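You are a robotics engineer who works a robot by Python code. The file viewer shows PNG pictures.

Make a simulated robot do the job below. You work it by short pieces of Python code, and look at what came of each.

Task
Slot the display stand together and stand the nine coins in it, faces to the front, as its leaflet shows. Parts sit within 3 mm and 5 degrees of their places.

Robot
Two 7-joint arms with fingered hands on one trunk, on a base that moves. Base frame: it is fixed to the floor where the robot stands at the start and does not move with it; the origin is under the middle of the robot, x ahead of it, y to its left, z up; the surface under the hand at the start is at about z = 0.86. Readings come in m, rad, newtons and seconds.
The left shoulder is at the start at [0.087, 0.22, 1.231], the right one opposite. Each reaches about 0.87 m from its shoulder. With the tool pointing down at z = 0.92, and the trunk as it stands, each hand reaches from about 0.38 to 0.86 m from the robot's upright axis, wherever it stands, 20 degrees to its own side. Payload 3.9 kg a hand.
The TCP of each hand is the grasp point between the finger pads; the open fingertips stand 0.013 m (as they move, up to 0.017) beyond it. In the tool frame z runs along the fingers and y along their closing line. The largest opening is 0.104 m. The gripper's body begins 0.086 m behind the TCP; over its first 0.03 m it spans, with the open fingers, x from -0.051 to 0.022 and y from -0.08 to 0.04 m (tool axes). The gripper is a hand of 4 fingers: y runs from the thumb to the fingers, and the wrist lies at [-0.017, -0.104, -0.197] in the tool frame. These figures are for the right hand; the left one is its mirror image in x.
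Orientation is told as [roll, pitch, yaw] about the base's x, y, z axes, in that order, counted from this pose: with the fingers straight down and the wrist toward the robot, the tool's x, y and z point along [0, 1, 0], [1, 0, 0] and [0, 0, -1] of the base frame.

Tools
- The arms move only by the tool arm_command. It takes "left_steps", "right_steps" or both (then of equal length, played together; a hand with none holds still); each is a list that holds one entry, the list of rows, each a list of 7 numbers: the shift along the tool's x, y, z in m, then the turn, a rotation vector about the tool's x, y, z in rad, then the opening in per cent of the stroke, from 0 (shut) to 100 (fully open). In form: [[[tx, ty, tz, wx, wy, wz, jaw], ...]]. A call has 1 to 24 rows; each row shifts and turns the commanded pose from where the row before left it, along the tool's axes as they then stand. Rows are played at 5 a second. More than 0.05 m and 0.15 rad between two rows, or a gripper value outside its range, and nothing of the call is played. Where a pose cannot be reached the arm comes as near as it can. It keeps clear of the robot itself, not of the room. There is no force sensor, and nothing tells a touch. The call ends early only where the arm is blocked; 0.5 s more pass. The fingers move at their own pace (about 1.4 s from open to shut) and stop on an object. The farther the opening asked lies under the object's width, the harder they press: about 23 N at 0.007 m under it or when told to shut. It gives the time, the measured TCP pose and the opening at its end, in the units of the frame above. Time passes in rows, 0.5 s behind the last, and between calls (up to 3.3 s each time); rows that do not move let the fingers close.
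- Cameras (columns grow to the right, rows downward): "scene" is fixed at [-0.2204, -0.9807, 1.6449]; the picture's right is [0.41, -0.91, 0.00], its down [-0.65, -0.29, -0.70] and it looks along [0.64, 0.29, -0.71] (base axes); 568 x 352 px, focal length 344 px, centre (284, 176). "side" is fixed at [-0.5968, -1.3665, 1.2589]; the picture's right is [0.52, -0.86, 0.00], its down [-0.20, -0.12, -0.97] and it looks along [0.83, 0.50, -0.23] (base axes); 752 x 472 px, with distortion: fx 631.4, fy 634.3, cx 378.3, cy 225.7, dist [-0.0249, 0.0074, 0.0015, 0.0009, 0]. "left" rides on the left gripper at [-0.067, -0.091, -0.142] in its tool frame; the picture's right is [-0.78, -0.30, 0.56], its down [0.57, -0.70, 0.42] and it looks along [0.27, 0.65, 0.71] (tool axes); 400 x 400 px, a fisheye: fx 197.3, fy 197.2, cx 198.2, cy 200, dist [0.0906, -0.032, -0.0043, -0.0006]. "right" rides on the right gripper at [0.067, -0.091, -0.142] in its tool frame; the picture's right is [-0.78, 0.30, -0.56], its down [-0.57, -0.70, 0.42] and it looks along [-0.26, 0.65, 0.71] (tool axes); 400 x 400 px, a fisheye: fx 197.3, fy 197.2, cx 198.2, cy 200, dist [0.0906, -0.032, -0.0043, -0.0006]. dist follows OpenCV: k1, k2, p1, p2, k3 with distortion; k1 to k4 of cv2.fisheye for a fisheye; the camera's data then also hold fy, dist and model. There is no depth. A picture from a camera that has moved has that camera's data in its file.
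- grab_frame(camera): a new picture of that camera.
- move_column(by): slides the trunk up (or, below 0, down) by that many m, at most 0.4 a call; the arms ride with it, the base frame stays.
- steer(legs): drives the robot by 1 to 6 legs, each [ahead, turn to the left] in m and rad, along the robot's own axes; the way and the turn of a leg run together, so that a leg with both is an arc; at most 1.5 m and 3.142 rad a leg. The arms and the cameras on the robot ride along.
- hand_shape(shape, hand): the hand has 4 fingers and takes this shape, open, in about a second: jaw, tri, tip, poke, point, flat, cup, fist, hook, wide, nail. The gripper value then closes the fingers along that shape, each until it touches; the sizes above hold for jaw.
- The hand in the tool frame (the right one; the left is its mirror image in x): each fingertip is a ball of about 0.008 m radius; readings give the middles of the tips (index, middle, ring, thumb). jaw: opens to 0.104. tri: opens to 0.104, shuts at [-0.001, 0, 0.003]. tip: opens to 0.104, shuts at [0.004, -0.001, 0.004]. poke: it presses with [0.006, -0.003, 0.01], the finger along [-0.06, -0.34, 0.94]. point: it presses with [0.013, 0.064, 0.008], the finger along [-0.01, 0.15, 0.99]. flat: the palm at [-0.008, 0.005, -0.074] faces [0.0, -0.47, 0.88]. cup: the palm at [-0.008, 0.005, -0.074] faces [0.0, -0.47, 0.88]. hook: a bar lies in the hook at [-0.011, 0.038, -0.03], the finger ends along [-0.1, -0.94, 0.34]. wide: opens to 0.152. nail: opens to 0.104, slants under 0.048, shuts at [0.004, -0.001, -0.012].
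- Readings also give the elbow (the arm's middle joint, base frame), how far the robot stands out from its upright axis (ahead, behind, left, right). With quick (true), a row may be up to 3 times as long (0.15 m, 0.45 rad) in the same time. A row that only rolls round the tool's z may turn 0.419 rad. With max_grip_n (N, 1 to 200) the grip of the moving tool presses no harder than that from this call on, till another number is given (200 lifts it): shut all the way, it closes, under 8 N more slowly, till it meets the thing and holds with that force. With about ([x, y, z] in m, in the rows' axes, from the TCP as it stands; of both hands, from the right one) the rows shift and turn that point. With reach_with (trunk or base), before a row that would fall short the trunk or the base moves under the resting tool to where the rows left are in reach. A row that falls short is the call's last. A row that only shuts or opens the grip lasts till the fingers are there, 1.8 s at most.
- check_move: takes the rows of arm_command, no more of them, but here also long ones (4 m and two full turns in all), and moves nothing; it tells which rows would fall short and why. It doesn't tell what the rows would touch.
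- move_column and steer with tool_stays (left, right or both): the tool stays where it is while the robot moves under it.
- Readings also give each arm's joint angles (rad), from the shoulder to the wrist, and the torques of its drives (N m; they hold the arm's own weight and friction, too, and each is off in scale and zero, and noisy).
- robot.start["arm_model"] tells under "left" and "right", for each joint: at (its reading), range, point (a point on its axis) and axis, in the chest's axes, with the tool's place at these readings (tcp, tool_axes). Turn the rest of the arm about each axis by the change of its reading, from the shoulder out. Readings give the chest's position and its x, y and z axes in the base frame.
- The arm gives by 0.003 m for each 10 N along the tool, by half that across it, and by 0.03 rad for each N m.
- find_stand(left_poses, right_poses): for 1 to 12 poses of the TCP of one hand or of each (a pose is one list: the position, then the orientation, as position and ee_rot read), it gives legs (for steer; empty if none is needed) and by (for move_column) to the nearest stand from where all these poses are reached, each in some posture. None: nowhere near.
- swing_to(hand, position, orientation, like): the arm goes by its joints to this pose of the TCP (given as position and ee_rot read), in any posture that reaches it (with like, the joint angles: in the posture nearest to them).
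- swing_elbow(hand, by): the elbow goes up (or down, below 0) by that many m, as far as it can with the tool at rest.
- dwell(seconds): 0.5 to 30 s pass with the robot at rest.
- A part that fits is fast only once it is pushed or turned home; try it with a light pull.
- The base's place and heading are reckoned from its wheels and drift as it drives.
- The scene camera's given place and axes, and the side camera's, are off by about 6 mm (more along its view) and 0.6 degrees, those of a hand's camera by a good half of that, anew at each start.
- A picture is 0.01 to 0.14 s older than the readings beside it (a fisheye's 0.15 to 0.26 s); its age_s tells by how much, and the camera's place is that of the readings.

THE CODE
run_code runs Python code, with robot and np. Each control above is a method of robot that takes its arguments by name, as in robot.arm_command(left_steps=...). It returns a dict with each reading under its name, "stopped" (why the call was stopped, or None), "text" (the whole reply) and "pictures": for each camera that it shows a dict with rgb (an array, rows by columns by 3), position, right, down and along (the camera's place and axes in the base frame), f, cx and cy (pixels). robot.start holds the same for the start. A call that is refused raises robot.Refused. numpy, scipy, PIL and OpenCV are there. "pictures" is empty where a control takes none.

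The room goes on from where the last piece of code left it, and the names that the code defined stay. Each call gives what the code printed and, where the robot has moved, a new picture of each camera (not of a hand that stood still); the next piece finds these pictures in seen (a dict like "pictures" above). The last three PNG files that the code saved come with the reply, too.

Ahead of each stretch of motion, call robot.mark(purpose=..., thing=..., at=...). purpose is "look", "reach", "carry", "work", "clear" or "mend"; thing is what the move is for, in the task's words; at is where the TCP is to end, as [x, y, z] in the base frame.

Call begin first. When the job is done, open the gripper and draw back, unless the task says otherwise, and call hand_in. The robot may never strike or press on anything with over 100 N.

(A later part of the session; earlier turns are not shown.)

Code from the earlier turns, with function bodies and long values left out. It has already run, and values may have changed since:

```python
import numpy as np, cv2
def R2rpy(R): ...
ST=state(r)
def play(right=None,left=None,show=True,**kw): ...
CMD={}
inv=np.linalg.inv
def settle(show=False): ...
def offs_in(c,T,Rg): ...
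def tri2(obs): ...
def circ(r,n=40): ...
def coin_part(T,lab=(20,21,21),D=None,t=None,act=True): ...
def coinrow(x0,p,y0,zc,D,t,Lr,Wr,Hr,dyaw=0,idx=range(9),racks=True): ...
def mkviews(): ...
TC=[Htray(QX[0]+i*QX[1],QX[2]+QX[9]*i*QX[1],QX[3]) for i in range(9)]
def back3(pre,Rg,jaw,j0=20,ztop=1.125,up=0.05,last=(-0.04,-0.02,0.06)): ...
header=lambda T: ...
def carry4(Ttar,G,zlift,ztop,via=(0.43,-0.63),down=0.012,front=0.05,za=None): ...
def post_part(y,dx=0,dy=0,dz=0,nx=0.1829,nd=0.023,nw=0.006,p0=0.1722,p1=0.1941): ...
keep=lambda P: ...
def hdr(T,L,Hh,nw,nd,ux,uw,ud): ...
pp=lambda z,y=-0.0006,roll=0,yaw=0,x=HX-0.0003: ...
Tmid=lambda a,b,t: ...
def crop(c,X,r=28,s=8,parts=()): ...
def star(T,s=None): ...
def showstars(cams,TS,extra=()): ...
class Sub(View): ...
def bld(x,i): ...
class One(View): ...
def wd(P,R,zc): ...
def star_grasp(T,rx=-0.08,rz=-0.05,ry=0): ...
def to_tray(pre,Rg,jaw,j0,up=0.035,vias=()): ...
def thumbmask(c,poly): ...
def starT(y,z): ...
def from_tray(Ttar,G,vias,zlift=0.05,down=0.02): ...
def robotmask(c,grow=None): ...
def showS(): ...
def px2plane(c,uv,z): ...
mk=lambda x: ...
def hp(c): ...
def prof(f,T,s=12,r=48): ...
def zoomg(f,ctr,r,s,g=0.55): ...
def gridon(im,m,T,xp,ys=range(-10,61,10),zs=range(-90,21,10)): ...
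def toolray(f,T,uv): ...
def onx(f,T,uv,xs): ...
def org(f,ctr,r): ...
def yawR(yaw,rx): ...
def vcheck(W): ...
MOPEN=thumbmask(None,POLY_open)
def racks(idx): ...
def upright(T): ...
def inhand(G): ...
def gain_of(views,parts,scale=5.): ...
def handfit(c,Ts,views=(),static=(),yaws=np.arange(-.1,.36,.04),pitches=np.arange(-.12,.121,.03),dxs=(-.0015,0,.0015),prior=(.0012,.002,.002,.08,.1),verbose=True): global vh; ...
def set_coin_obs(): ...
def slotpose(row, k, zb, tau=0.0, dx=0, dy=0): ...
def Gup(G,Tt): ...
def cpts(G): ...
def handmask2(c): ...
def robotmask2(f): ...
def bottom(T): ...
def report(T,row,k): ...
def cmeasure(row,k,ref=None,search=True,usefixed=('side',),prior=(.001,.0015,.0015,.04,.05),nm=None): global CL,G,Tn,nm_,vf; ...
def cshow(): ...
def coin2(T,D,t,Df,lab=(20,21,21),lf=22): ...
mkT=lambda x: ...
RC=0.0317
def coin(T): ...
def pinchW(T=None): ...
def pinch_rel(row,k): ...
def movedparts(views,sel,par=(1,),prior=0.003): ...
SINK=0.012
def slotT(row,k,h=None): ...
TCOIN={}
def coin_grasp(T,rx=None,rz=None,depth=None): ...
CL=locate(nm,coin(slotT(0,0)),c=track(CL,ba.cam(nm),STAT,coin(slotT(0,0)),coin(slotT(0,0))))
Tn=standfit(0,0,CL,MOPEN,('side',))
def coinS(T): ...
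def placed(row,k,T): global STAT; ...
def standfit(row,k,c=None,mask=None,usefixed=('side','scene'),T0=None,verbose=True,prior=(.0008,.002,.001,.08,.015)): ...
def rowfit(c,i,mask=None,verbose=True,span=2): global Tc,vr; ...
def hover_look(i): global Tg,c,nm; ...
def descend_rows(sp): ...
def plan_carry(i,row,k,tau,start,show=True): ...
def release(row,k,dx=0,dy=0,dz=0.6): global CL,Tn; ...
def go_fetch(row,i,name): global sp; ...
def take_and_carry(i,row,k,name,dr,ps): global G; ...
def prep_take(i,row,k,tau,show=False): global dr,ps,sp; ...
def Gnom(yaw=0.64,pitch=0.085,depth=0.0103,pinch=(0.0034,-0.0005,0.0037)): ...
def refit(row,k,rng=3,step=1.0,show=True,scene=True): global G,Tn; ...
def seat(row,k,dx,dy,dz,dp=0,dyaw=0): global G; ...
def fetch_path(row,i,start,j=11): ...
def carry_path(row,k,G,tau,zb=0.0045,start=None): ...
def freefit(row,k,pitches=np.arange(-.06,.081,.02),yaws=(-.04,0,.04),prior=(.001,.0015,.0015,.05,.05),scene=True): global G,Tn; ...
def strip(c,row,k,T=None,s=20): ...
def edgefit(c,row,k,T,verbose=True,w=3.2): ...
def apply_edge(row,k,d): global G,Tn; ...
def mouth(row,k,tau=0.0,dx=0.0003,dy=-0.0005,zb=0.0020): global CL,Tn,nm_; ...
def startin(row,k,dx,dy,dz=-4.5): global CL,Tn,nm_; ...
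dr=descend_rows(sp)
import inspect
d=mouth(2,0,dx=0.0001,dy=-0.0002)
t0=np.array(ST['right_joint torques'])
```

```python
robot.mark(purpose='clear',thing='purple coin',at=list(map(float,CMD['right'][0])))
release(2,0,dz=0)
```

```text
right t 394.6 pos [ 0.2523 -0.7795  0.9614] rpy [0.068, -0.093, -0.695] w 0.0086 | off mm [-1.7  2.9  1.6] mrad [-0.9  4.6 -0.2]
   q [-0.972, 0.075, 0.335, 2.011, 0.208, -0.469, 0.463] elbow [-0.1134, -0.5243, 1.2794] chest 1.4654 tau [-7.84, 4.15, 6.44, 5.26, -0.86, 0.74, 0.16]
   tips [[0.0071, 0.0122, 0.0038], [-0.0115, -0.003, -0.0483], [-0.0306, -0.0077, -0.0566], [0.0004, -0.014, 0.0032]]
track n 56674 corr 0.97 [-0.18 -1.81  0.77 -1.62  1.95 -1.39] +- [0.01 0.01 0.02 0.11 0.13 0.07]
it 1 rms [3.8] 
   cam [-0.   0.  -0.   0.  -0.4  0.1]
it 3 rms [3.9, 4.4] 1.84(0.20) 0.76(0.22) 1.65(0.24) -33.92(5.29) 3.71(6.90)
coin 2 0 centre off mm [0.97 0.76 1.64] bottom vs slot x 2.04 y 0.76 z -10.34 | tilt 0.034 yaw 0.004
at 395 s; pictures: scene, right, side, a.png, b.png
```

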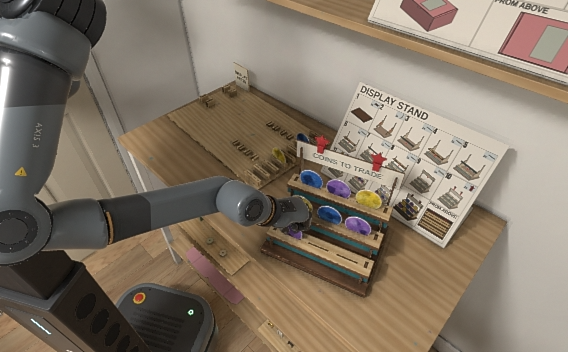

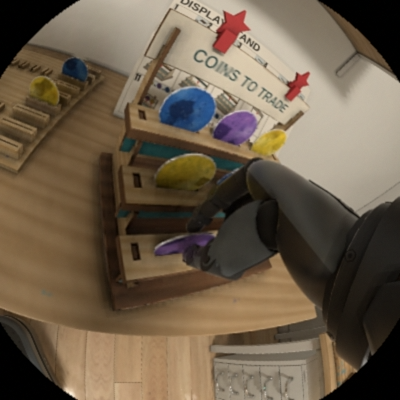

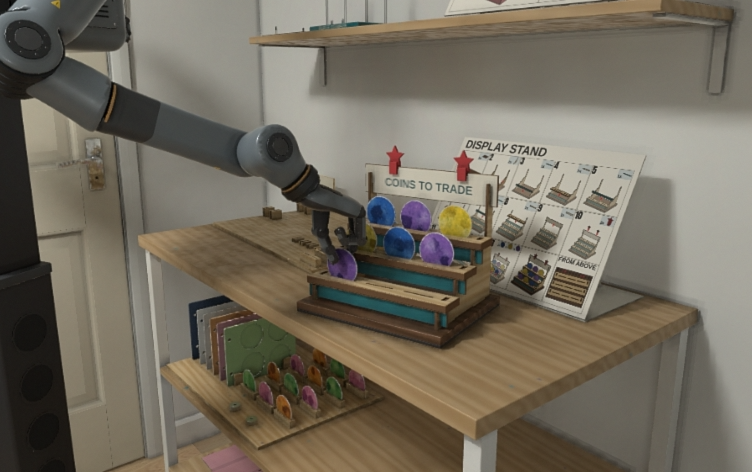

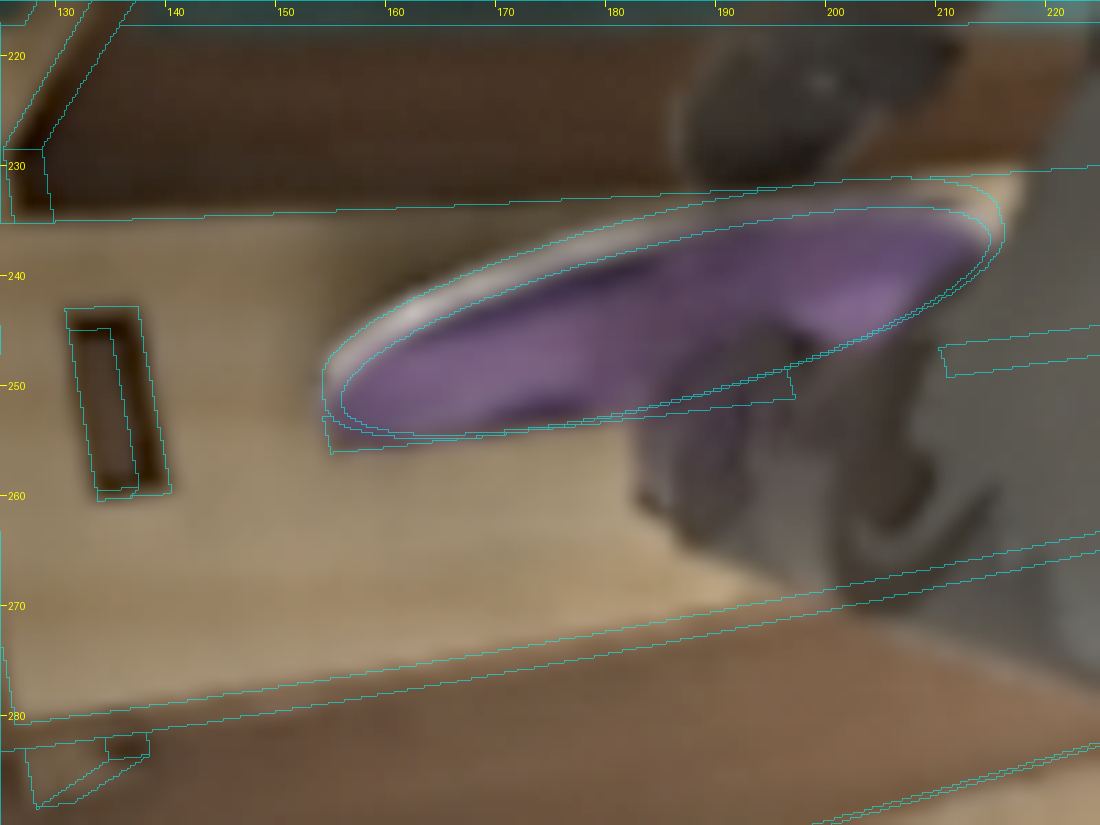

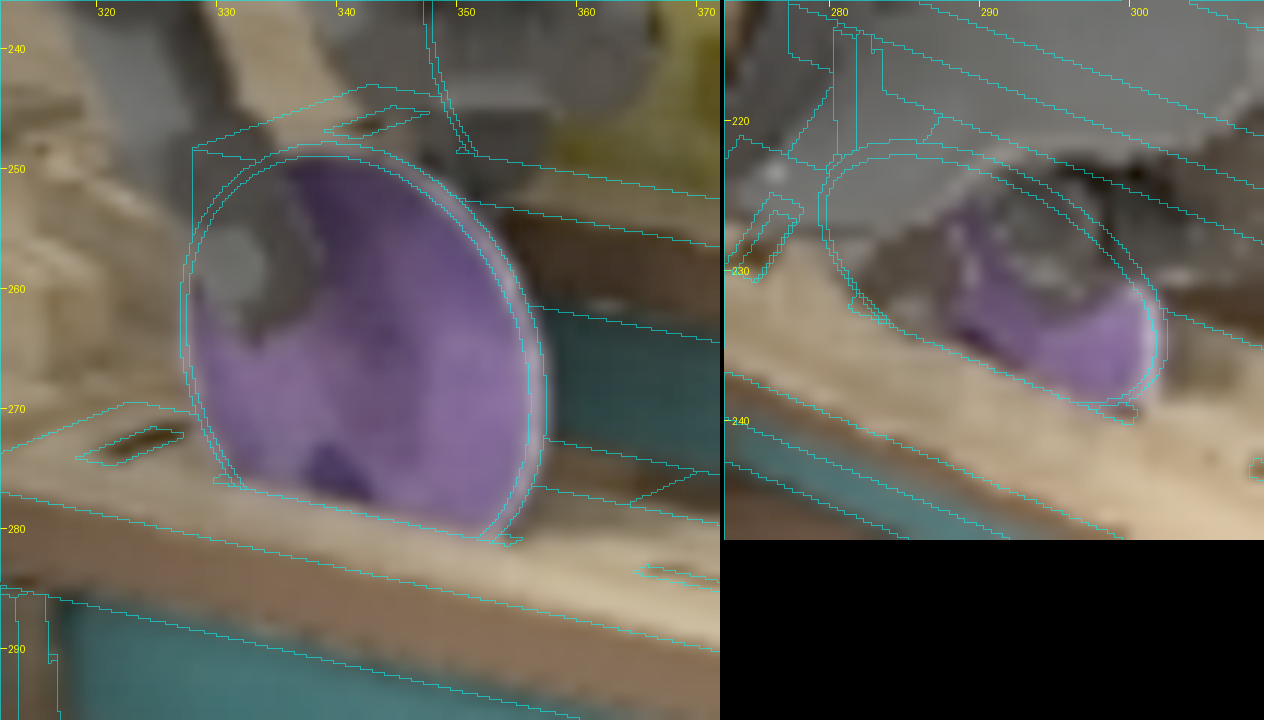

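```python
for kk,T_ in TCOIN.items(): print(kk,np.round((inv(slotT(*kk))@T_)[:3,3]*1e3,2))
print(RC,SINK); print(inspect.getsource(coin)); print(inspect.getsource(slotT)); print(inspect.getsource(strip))
Tq=standfit(2,0,CL,MOPEN,('side',),prior=(.0002,.002,.002,.08,.008))
```

```text
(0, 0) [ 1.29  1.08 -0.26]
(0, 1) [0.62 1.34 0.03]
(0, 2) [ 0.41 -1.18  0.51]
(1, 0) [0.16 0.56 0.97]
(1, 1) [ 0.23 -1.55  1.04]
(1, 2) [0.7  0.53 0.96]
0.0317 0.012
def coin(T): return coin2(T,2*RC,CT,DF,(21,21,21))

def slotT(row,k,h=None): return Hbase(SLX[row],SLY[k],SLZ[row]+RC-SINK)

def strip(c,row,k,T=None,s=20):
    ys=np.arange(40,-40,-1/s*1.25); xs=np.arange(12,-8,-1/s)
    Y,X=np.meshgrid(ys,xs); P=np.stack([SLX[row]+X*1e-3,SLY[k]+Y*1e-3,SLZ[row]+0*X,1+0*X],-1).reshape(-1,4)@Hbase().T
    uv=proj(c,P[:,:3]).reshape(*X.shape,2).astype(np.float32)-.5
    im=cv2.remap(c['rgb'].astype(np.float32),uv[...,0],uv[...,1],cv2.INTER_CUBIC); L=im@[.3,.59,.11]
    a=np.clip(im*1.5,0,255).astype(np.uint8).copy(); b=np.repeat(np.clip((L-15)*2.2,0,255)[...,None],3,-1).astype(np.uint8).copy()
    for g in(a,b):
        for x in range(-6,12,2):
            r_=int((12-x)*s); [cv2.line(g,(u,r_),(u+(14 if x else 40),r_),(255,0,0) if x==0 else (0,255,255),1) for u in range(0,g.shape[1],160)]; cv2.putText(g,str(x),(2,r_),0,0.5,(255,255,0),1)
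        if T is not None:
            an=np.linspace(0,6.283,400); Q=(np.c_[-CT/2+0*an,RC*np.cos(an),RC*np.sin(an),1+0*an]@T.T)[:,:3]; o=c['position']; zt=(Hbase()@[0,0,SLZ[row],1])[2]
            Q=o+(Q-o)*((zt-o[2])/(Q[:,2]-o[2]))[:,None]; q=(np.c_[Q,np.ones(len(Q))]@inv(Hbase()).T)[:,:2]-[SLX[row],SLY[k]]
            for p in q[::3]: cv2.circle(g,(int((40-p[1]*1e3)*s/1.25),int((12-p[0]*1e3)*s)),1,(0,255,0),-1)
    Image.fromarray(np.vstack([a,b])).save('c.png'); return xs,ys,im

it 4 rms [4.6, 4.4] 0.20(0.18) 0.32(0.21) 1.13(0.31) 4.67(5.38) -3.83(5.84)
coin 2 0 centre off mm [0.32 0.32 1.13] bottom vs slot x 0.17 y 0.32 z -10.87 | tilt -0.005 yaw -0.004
at 395 s; pictures: none, as the robot has not moved
```

```python
placed(2,0,Tq)
ps=go_fetch(2,3,'yellow coin')
for p in ps: print(np.round(p[0],3),np.round(R2rpy(p[1]),2),p[2])
```

```text
rows 10 near: {'hand/coinS20': (10, 1), 'hand/coin3': (10, 10), 'hand/coin3b': (19, 10)}
   min wrist-shoulder 0.333 max 0.469
12 every row is in reach
right fingertips at the last pose, as 
[ 0.253 -0.782  0.979] [ 0.07 -0.1  -0.7 ] 11.0
[ 0.253 -0.769  0.993] [ 0.07 -0.09 -0.67] 11.0
[ 0.251 -0.733  0.992] [ 0.06 -0.09 -0.61] 11.0
[ 0.262 -0.69   0.991] [ 0.06 -0.08 -0.55] 11.0
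[ 0.297 -0.663  0.989] [ 0.05 -0.08 -0.56] 11.0
[ 0.337 -0.644  0.987] [ 0.05 -0.07 -0.6 ] 11.0
[ 0.379 -0.627  0.985] [ 0.04 -0.07 -0.64] 11.0
[ 0.422 -0.617  0.981] [ 0.04 -0.06 -0.71] 11.0
[ 0.466 -0.616  0.975] [ 0.04 -0.06 -0.79] 11.0
[ 0.504 -0.616  0.97 ] [ 0.04 -0.06 -0.86] 11.0
[ 0.529 -0.618  0.964] [ 0.04 -0.06 -0.92] 11.0
[ 0.538 -0.621  0.954] [ 0.04 -0.06 -0.96] 11.0
at 395 s; pictures: scene, side
```

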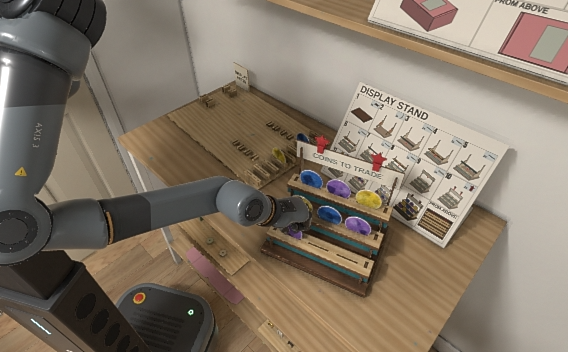

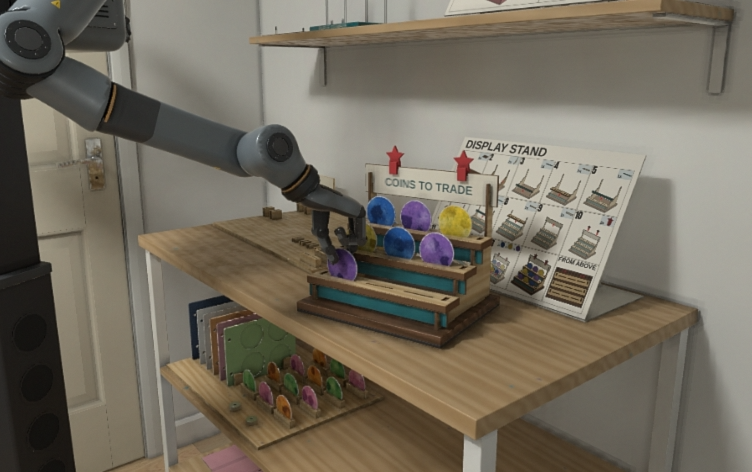

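```python
robot.mark(purpose='reach',thing='yellow coin',at=list(map(float,coin_grasp(TC[3])[0])))
r=play(right=ps); settle()
prep_take(3,2,1,0.0,show=True)
```

```text
right t 398.0 pos [ 0.5364 -0.618   0.9557] rpy [0.042, -0.059, -0.961] w 0.0109 | off mm [-1.9  3.2  1.2] mrad [ 5.6  0.6 -1.5]
   q [-0.173, 0.197, -0.075, 1.618, -0.49, -1.162, 1.347] elbow [0.1066, -0.5468, 1.1789] chest 1.4652 tau [7.91, 2.67, 2.68, 6.29, -1.33, 0.39, 0.15]
   tips [[0.0079, 0.0135, 0.0037], [-0.0114, -0.0026, -0.046], [-0.0298, -0.0066, -0.0539], [0.0004, -0.014, 0.0032]]
coarse [-2.  0.  0.]
it 8 rms [2.8] -0.20(0.06) 0.10(0.16) -0.26(0.19) 1.40(2.15) -0.07(0.38) -2.76(6.22)
pinch in coin: seen [ 1.4  0.6 54.3] cmd [ 5. -2. 53.]  want z 21.2
[ 0.537 -0.621  0.937] [ 0.04 -0.06 -0.96] 0.481
[ 0.537 -0.621  0.953] [ 0.04 -0.06 -0.96] 0.47
[ 0.537 -0.621  0.976] [ 0.04 -0.06 -0.96] 0.454
[ 0.518 -0.62   0.999] [ 0.04 -0.06 -0.89] 0.421
[ 0.479 -0.619  1.   ] [ 0.04 -0.06 -0.76] 0.389
[ 0.438 -0.617  1.002] [ 0.05 -0.07 -0.62] 0.361
[ 0.394 -0.622  1.002] [ 0.05 -0.07 -0.52] 0.34
[ 0.352 -0.635  1.001] [ 0.05 -0.07 -0.48] 0.328
[ 0.311 -0.652  0.999] [ 0.05 -0.07 -0.48] 0.325
[ 0.27  -0.669  0.998] [ 0.05 -0.07 -0.48] 0.328
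[ 0.237 -0.698  0.996] [ 0.05 -0.07 -0.5 ] 0.341
[ 0.226 -0.741  0.996] [ 0.05 -0.07 -0.55] 0.362
[ 0.224 -0.785  0.996] [ 0.05 -0.07 -0.6 ] 0.387
[ 0.226 -0.822  0.994] [ 0.05 -0.07 -0.64] 0.41
[ 0.231 -0.847  0.991] [ 0.05 -0.07 -0.67] 0.427
[ 0.242 -0.853  0.985] [ 0.05 -0.07 -0.69] 0.435
[ 0.251 -0.856  0.98 ] [ 0.05 -0.07 -0.7 ] 0.44
rows 14 near: {'part/coinS20': (13, 14), 'hand/coinS20': (19, 11), 'part/shelf1': (4, 14)}
   min wrist-shoulder 0.325 max 0.443
17 every row is in reach
right fingertips at the last pose, as now bent (base frame): [[0.265, -0.856,
at 399 s; pictures: scene, right, side, a.png
```

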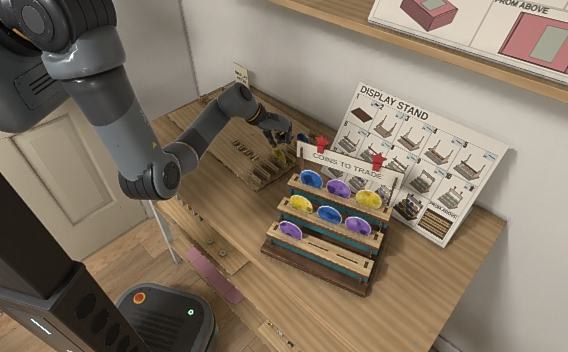

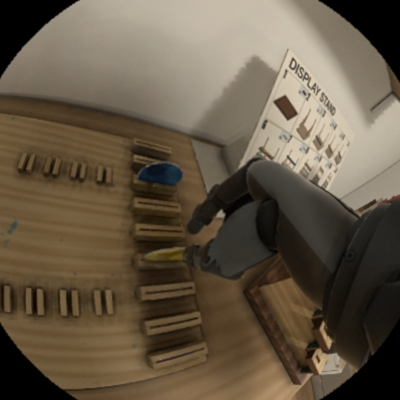

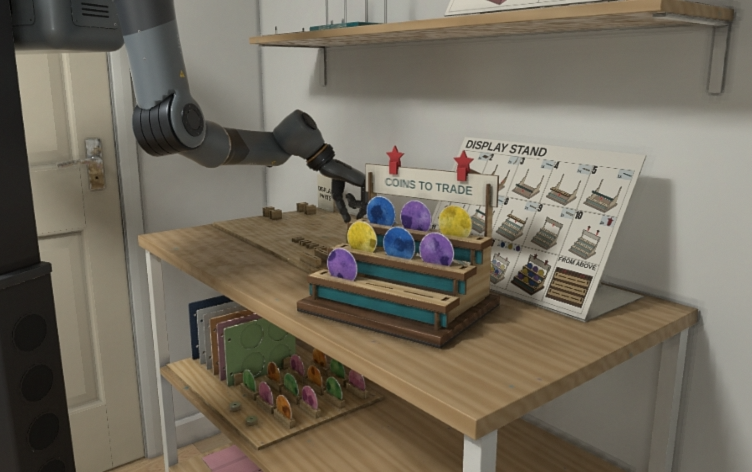

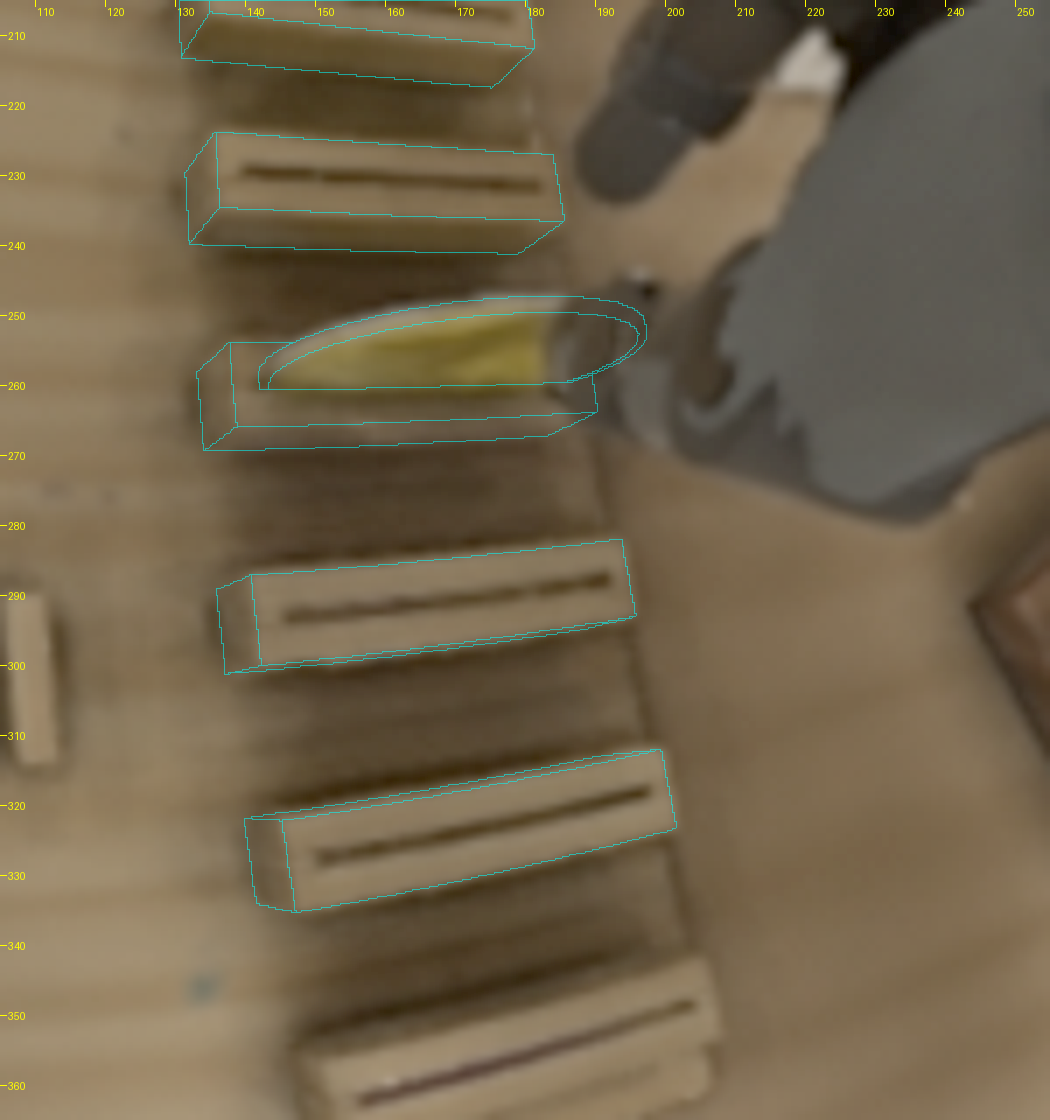

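```python
take_and_carry(3,2,1,'yellow coin',dr,ps)
freefit(2,1); d=edgefit(CL,2,1,Tn); cshow(); _=strip(CL,2,1,Tn); print('d',d)
```

```text
right t 400.5 pos [ 0.5356 -0.6181  0.9232] rpy [0.042, -0.059, -0.956] w 0.0 | off mm [-1.2  3.1  1.8] mrad [5.6 0.6 3.5]
   q [-0.164, 0.204, -0.098, 1.51, -0.517, -1.086, 1.422] elbow [0.1104, -0.5482, 1.1815] chest 1.4656 tau [8.62, 3.58, 3.03, 5.98, -1.25, 0.27, 0.16]
   tips [[0.0073, 0.0048, 0.0042], [-0.0109, -0.0035, -0.0469], [-0.03, -0.0073, -0.0557], [-0.0009, -0.0064, 0.0016]]
right t 404.8 pos [ 0.2501 -0.8531  0.9814] rpy [0.049, -0.062, -0.692] w 0.0 | off mm [-1.2  3.   1.4] mrad [2.5 5.9 2.9]
   q [-0.918, 0.223, 0.506, 1.941, 0.517, -0.576, 0.284] elbow [-0.0994, -0.5757, 1.2853] chest 1.4649 tau [-8.03, 5.81, 8.36, 4.97, -0.95, 0.8, 0.12]
   tips [[0.0073, 0.0048, 0.0042], [-0.011, -0.0023, -0.058], [-0.0294, -0.0035, -0.0634], [-0.0011, -0.006, 0.002]]
it 5 rms [3.8] 
   cam [-0.5 -1.9  2.6  3.6 -2.6  0.9]
pred bottom vs slot x 0.34 y 0.43 z 4.83 | tilt -0.002 yaw 0.006
coarse [ 1.  0.  0. 20. 40.]
it 5 rms [4.4, 4.5] -0.24(0.13) -1.04(0.17) 2.27(0.17) 15.22(4.04) 12.97(6.62)
bottom vs slot x -0.69 y -0.62 z 7.10 | tilt -0.017 yaw 0.019
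normal in tool [0.605 0.79  0.1  ] yaw 0.653 pitch 0.100 pinch in coin [-0.   1.6 19.7]
coarse [0. 0. 0.]
it 3 rms [5.0, 4.9, 6.4] -0.27(0.14) -0.28(0.18) 0.31(0.19) -5.76(5.20) -10.31(6.80)
bottom vs slot x -0.65 y -0.90 z 7.42 | tilt -0.011 yaw 0.009
normal in tool [0.597 0.797 0.094] yaw 0.643 pitch 0.094 pinch in coin [ 0.2  1.9 19.4]
edge: shift -0.4 rms 5.9 ([12.8 11.9]) -> bottom x -1.05
d -0.3999999999999977
at 405 s; pictures: scene, right, side, a.png, b.png, c.png
```

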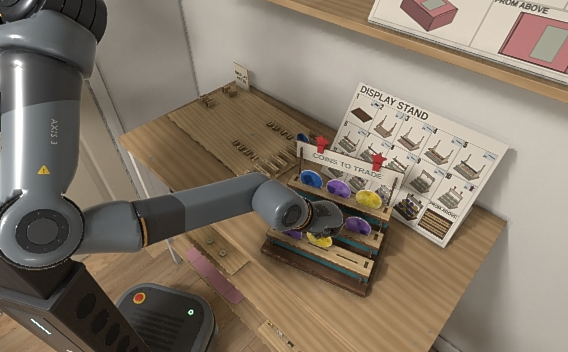

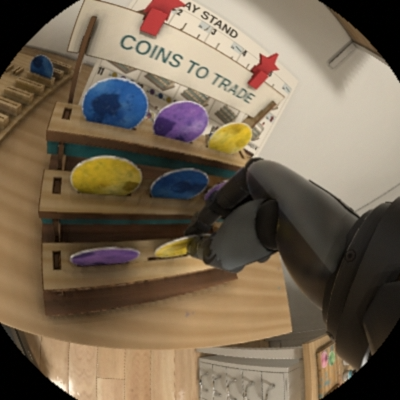

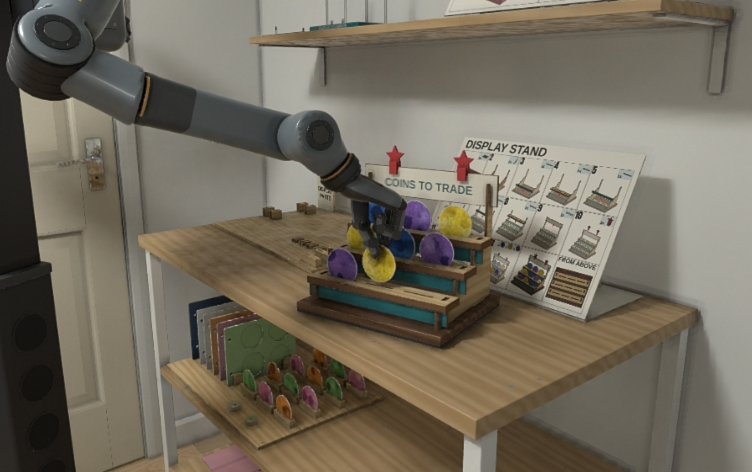

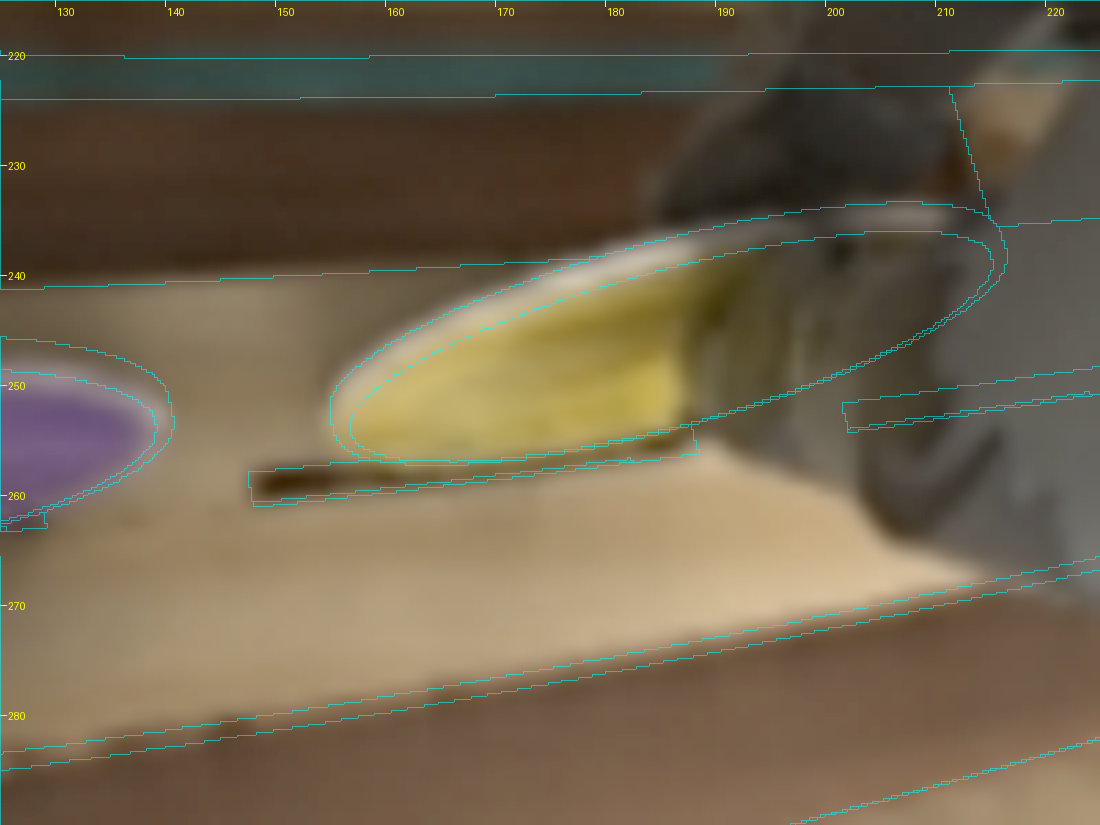

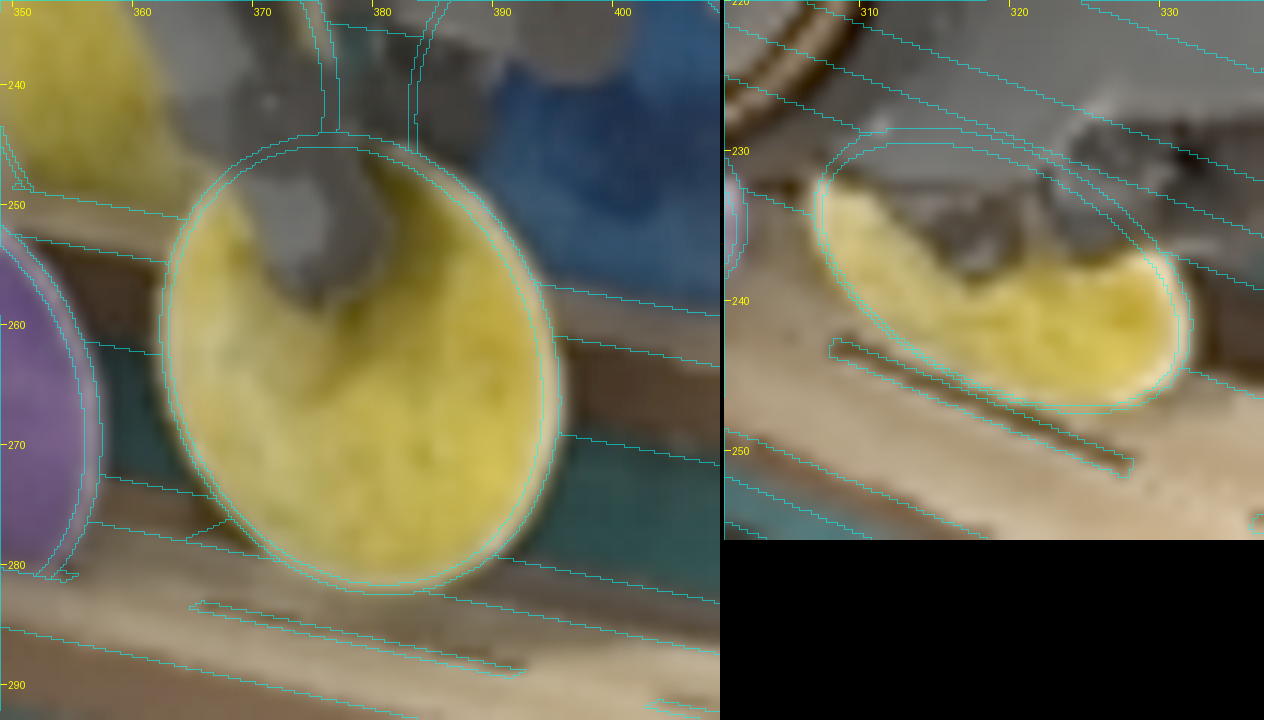

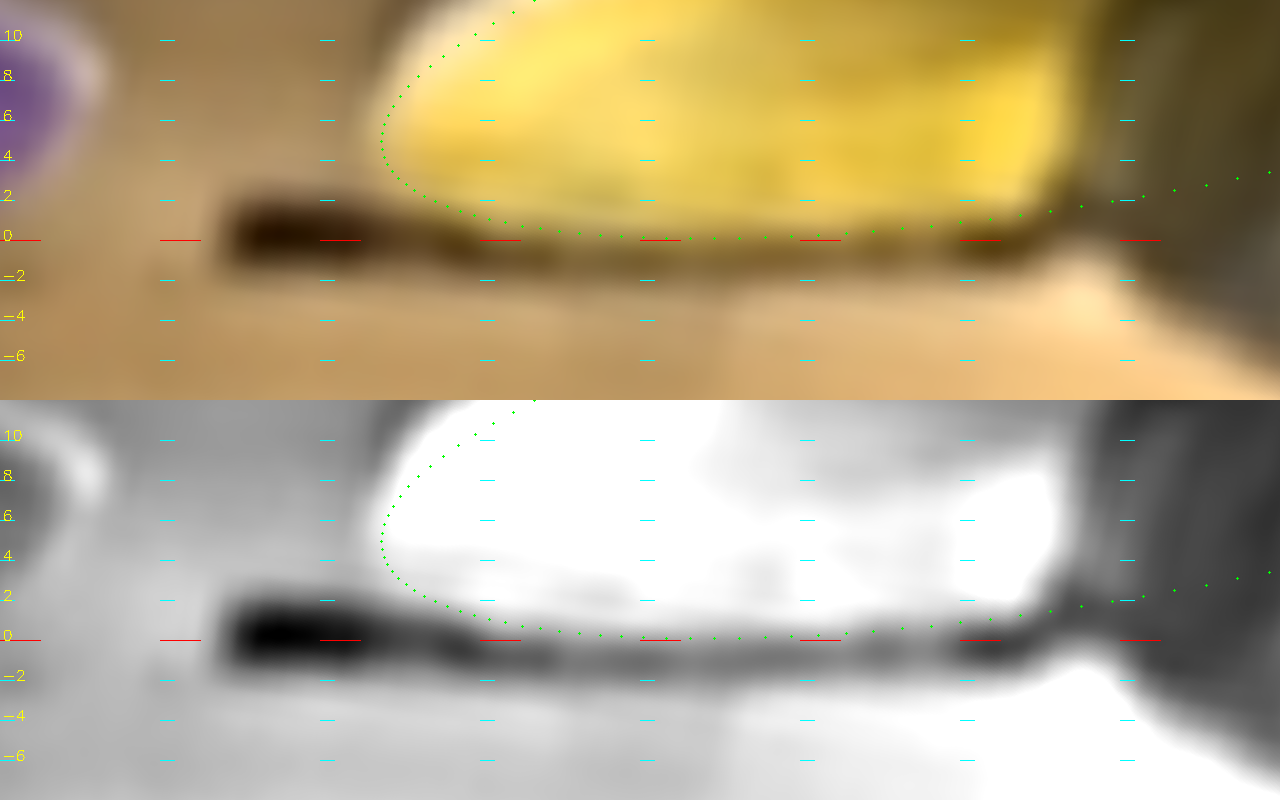

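```python
apply_edge(2,1,d)
d=mouth(2,1,dx=0.0002,dy=-0.0002)
```

```text
bottom vs slot x -1.04 y -0.90 z 7.42 | tilt -0.019 yaw 0.009
right t 406.0 pos [ 0.2494 -0.8526  0.9769] rpy [0.06, -0.078, -0.699] w 0.0 | off mm [-2.1  2.9  2.3] mrad [1.6 5.5 5.3]
   q [-0.911, 0.208, 0.503, 1.923, 0.515, -0.545, 0.279] elbow [-0.0992, -0.5715, 1.2789] chest 1.4649 tau [-7.17, 5.83, 8.19, 4.76, -0.91, 0.79, 0.15]
   tips [[0.0073, 0.0048, 0.0042], [-0.011, -0.0023, -0.058], [-0.0294, -0.0035, -0.0634], [-0.0011, -0.006, 0.002]]
track n 65806 corr 0.89 [ 0.16 -0.22  0.7   1.77 -0.77  2.72] +- [0.01 0.01 0.02 0.1  0.12 0.08]
it 2 rms [3.9] 
   cam [-0.  -0.1 -0.1 -1.4 -0.  -0. ]
bottom vs slot x -0.25 y -0.13 z 2.00 | tilt -0.001 yaw -0.001
edge: shift 0.2 rms 4.4 ([12.2 11.7]) -> bottom x -0.05
at 407 s; pictures: scene, right, side, a.png, b.png, c.png
```

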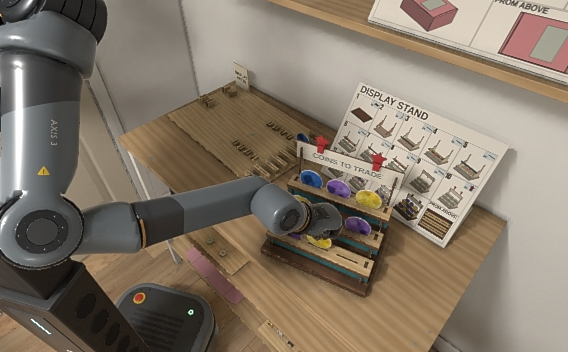

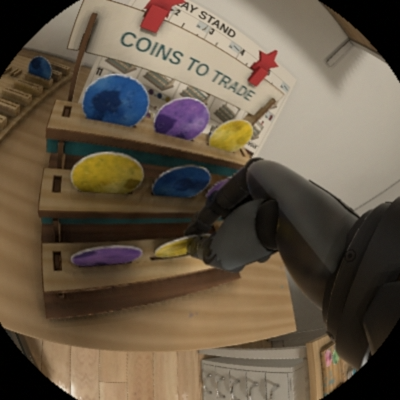

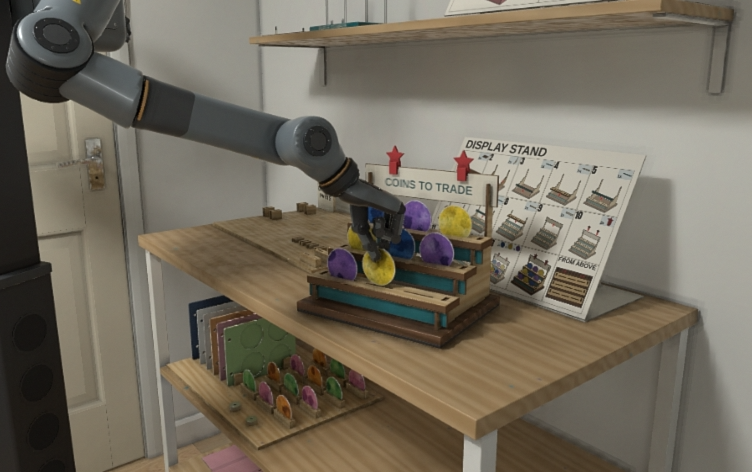

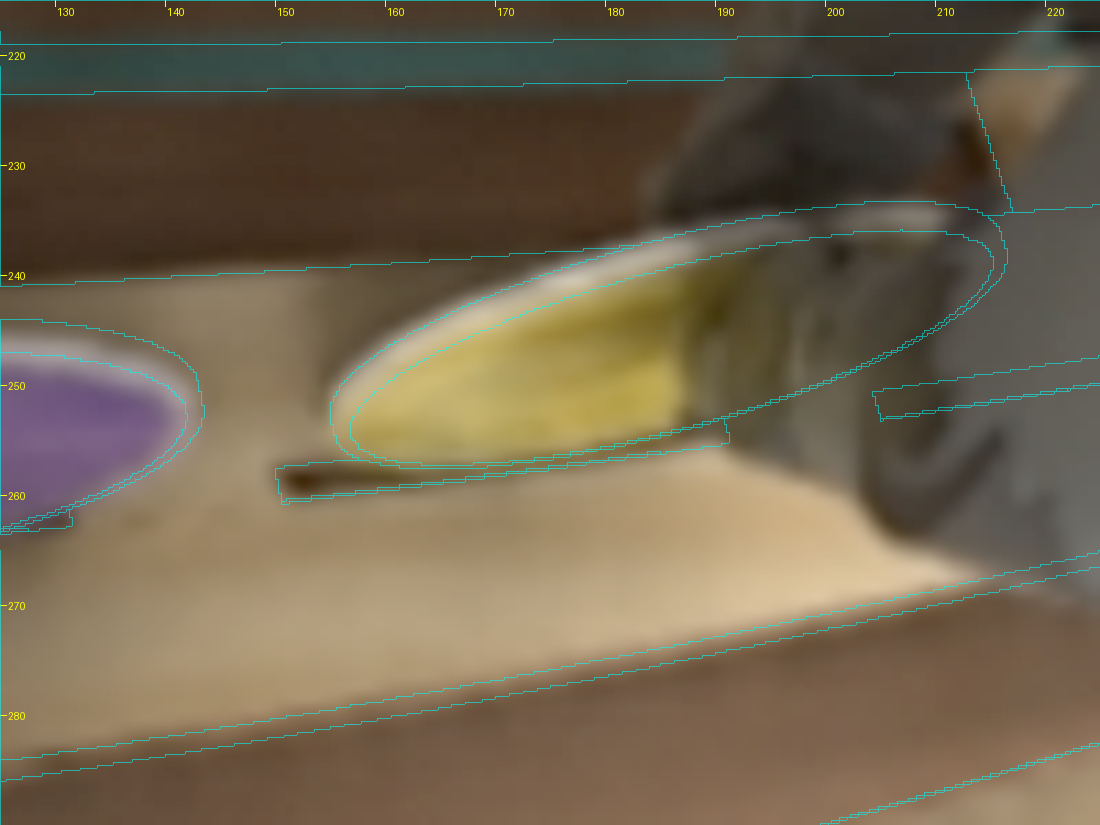

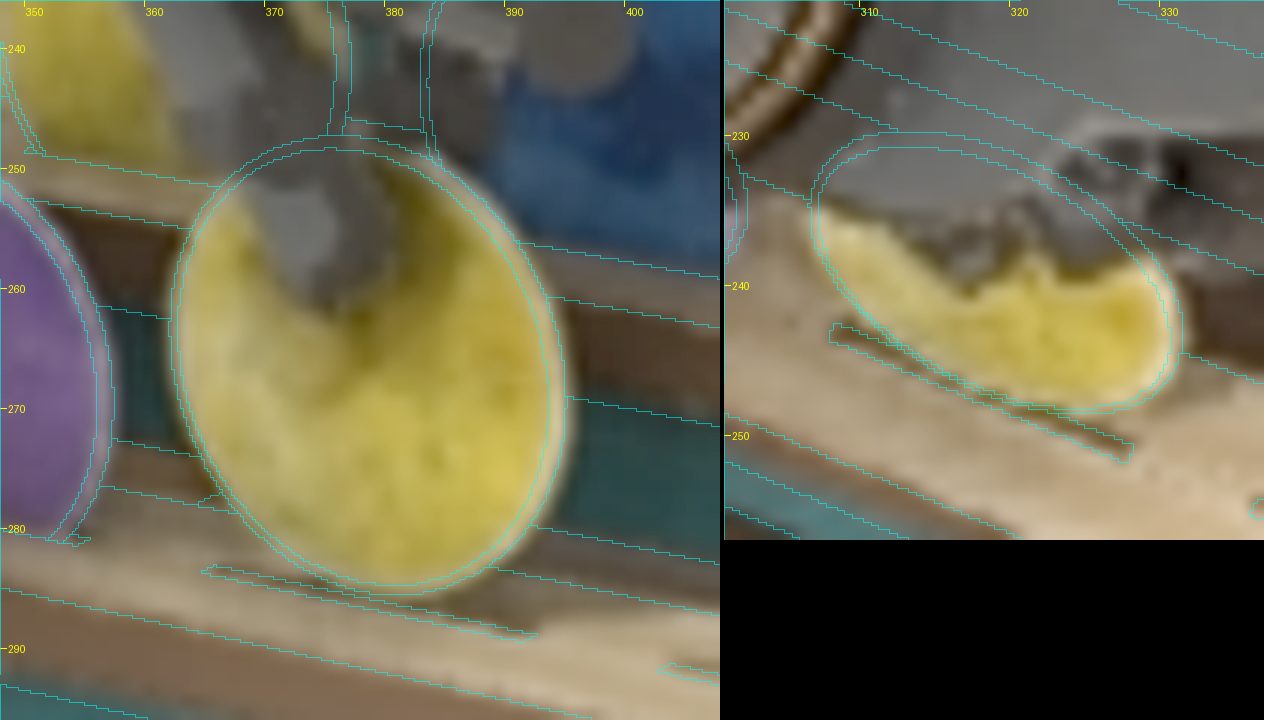

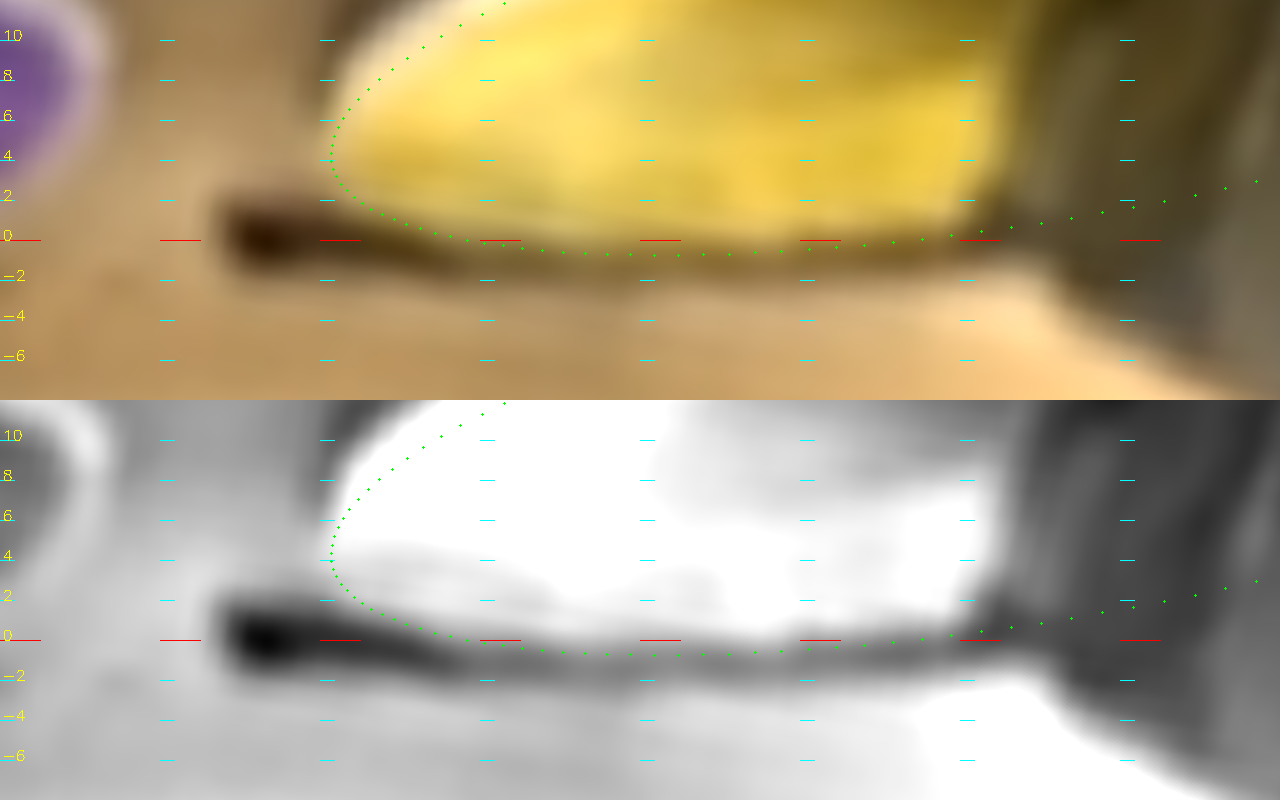

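```python
apply_edge(2,1,d)
startin(2,1,0.1,-0.1)
```

```text
bottom vs slot x -0.05 y -0.13 z 2.00 | tilt 0.003 yaw -0.001
right t 407.4 pos [ 0.2503 -0.853   0.9705] rpy [0.06, -0.078, -0.699] w 0.0 | off mm [-1.3  2.6  2.4] mrad [1.6 5.5 5.3]
   q [-0.899, 0.206, 0.499, 1.904, 0.508, -0.536, 0.276] elbow [-0.0977, -0.5683, 1.2767] chest 1.4649 tau [-7.17, 5.87, 8.15, 4.76, -0.9, 0.77, 0.16]
   tips [[0.0073, 0.0048, 0.0042], [-0.011, -0.0023, -0.058], [-0.0294, -0.0035, -0.0634], [0.0004, -0.0061, 0.0018]]
dtau [-0.36 -0.46  0.1   0.2   0.07 -0.07  0.02]
track n 66066 corr 0.92 [-0.66 -1.41  2.08 -1.43 -2.53  2.02] +- [0.01 0.01 0.02 0.1  0.13 0.08]
it 3 rms [3.8] 
   cam [-0.2  0.1 -0.   0.5 -0.4  0.9]
pred bottom vs slot x 0.91 y 0.43 z -4.36 | tilt 0.003 yaw -0.001
coarse [0. 0. 0. 0. 0.]
it 3 rms [3.9, 4.7] 0.26(0.15) 0.15(0.19) 0.10(0.21) 0.62(4.91) -7.95(7.05)
bottom vs slot x 1.14 y 0.58 z -4.26 | tilt 0.002 yaw -0.009
normal in tool [0.59  0.801 0.099] yaw 0.635 pitch 0.099 pinch in coin [ 0.3  2.4 19.4]
at 408 s; pictures: scene, right, side, a.png, b.png
```

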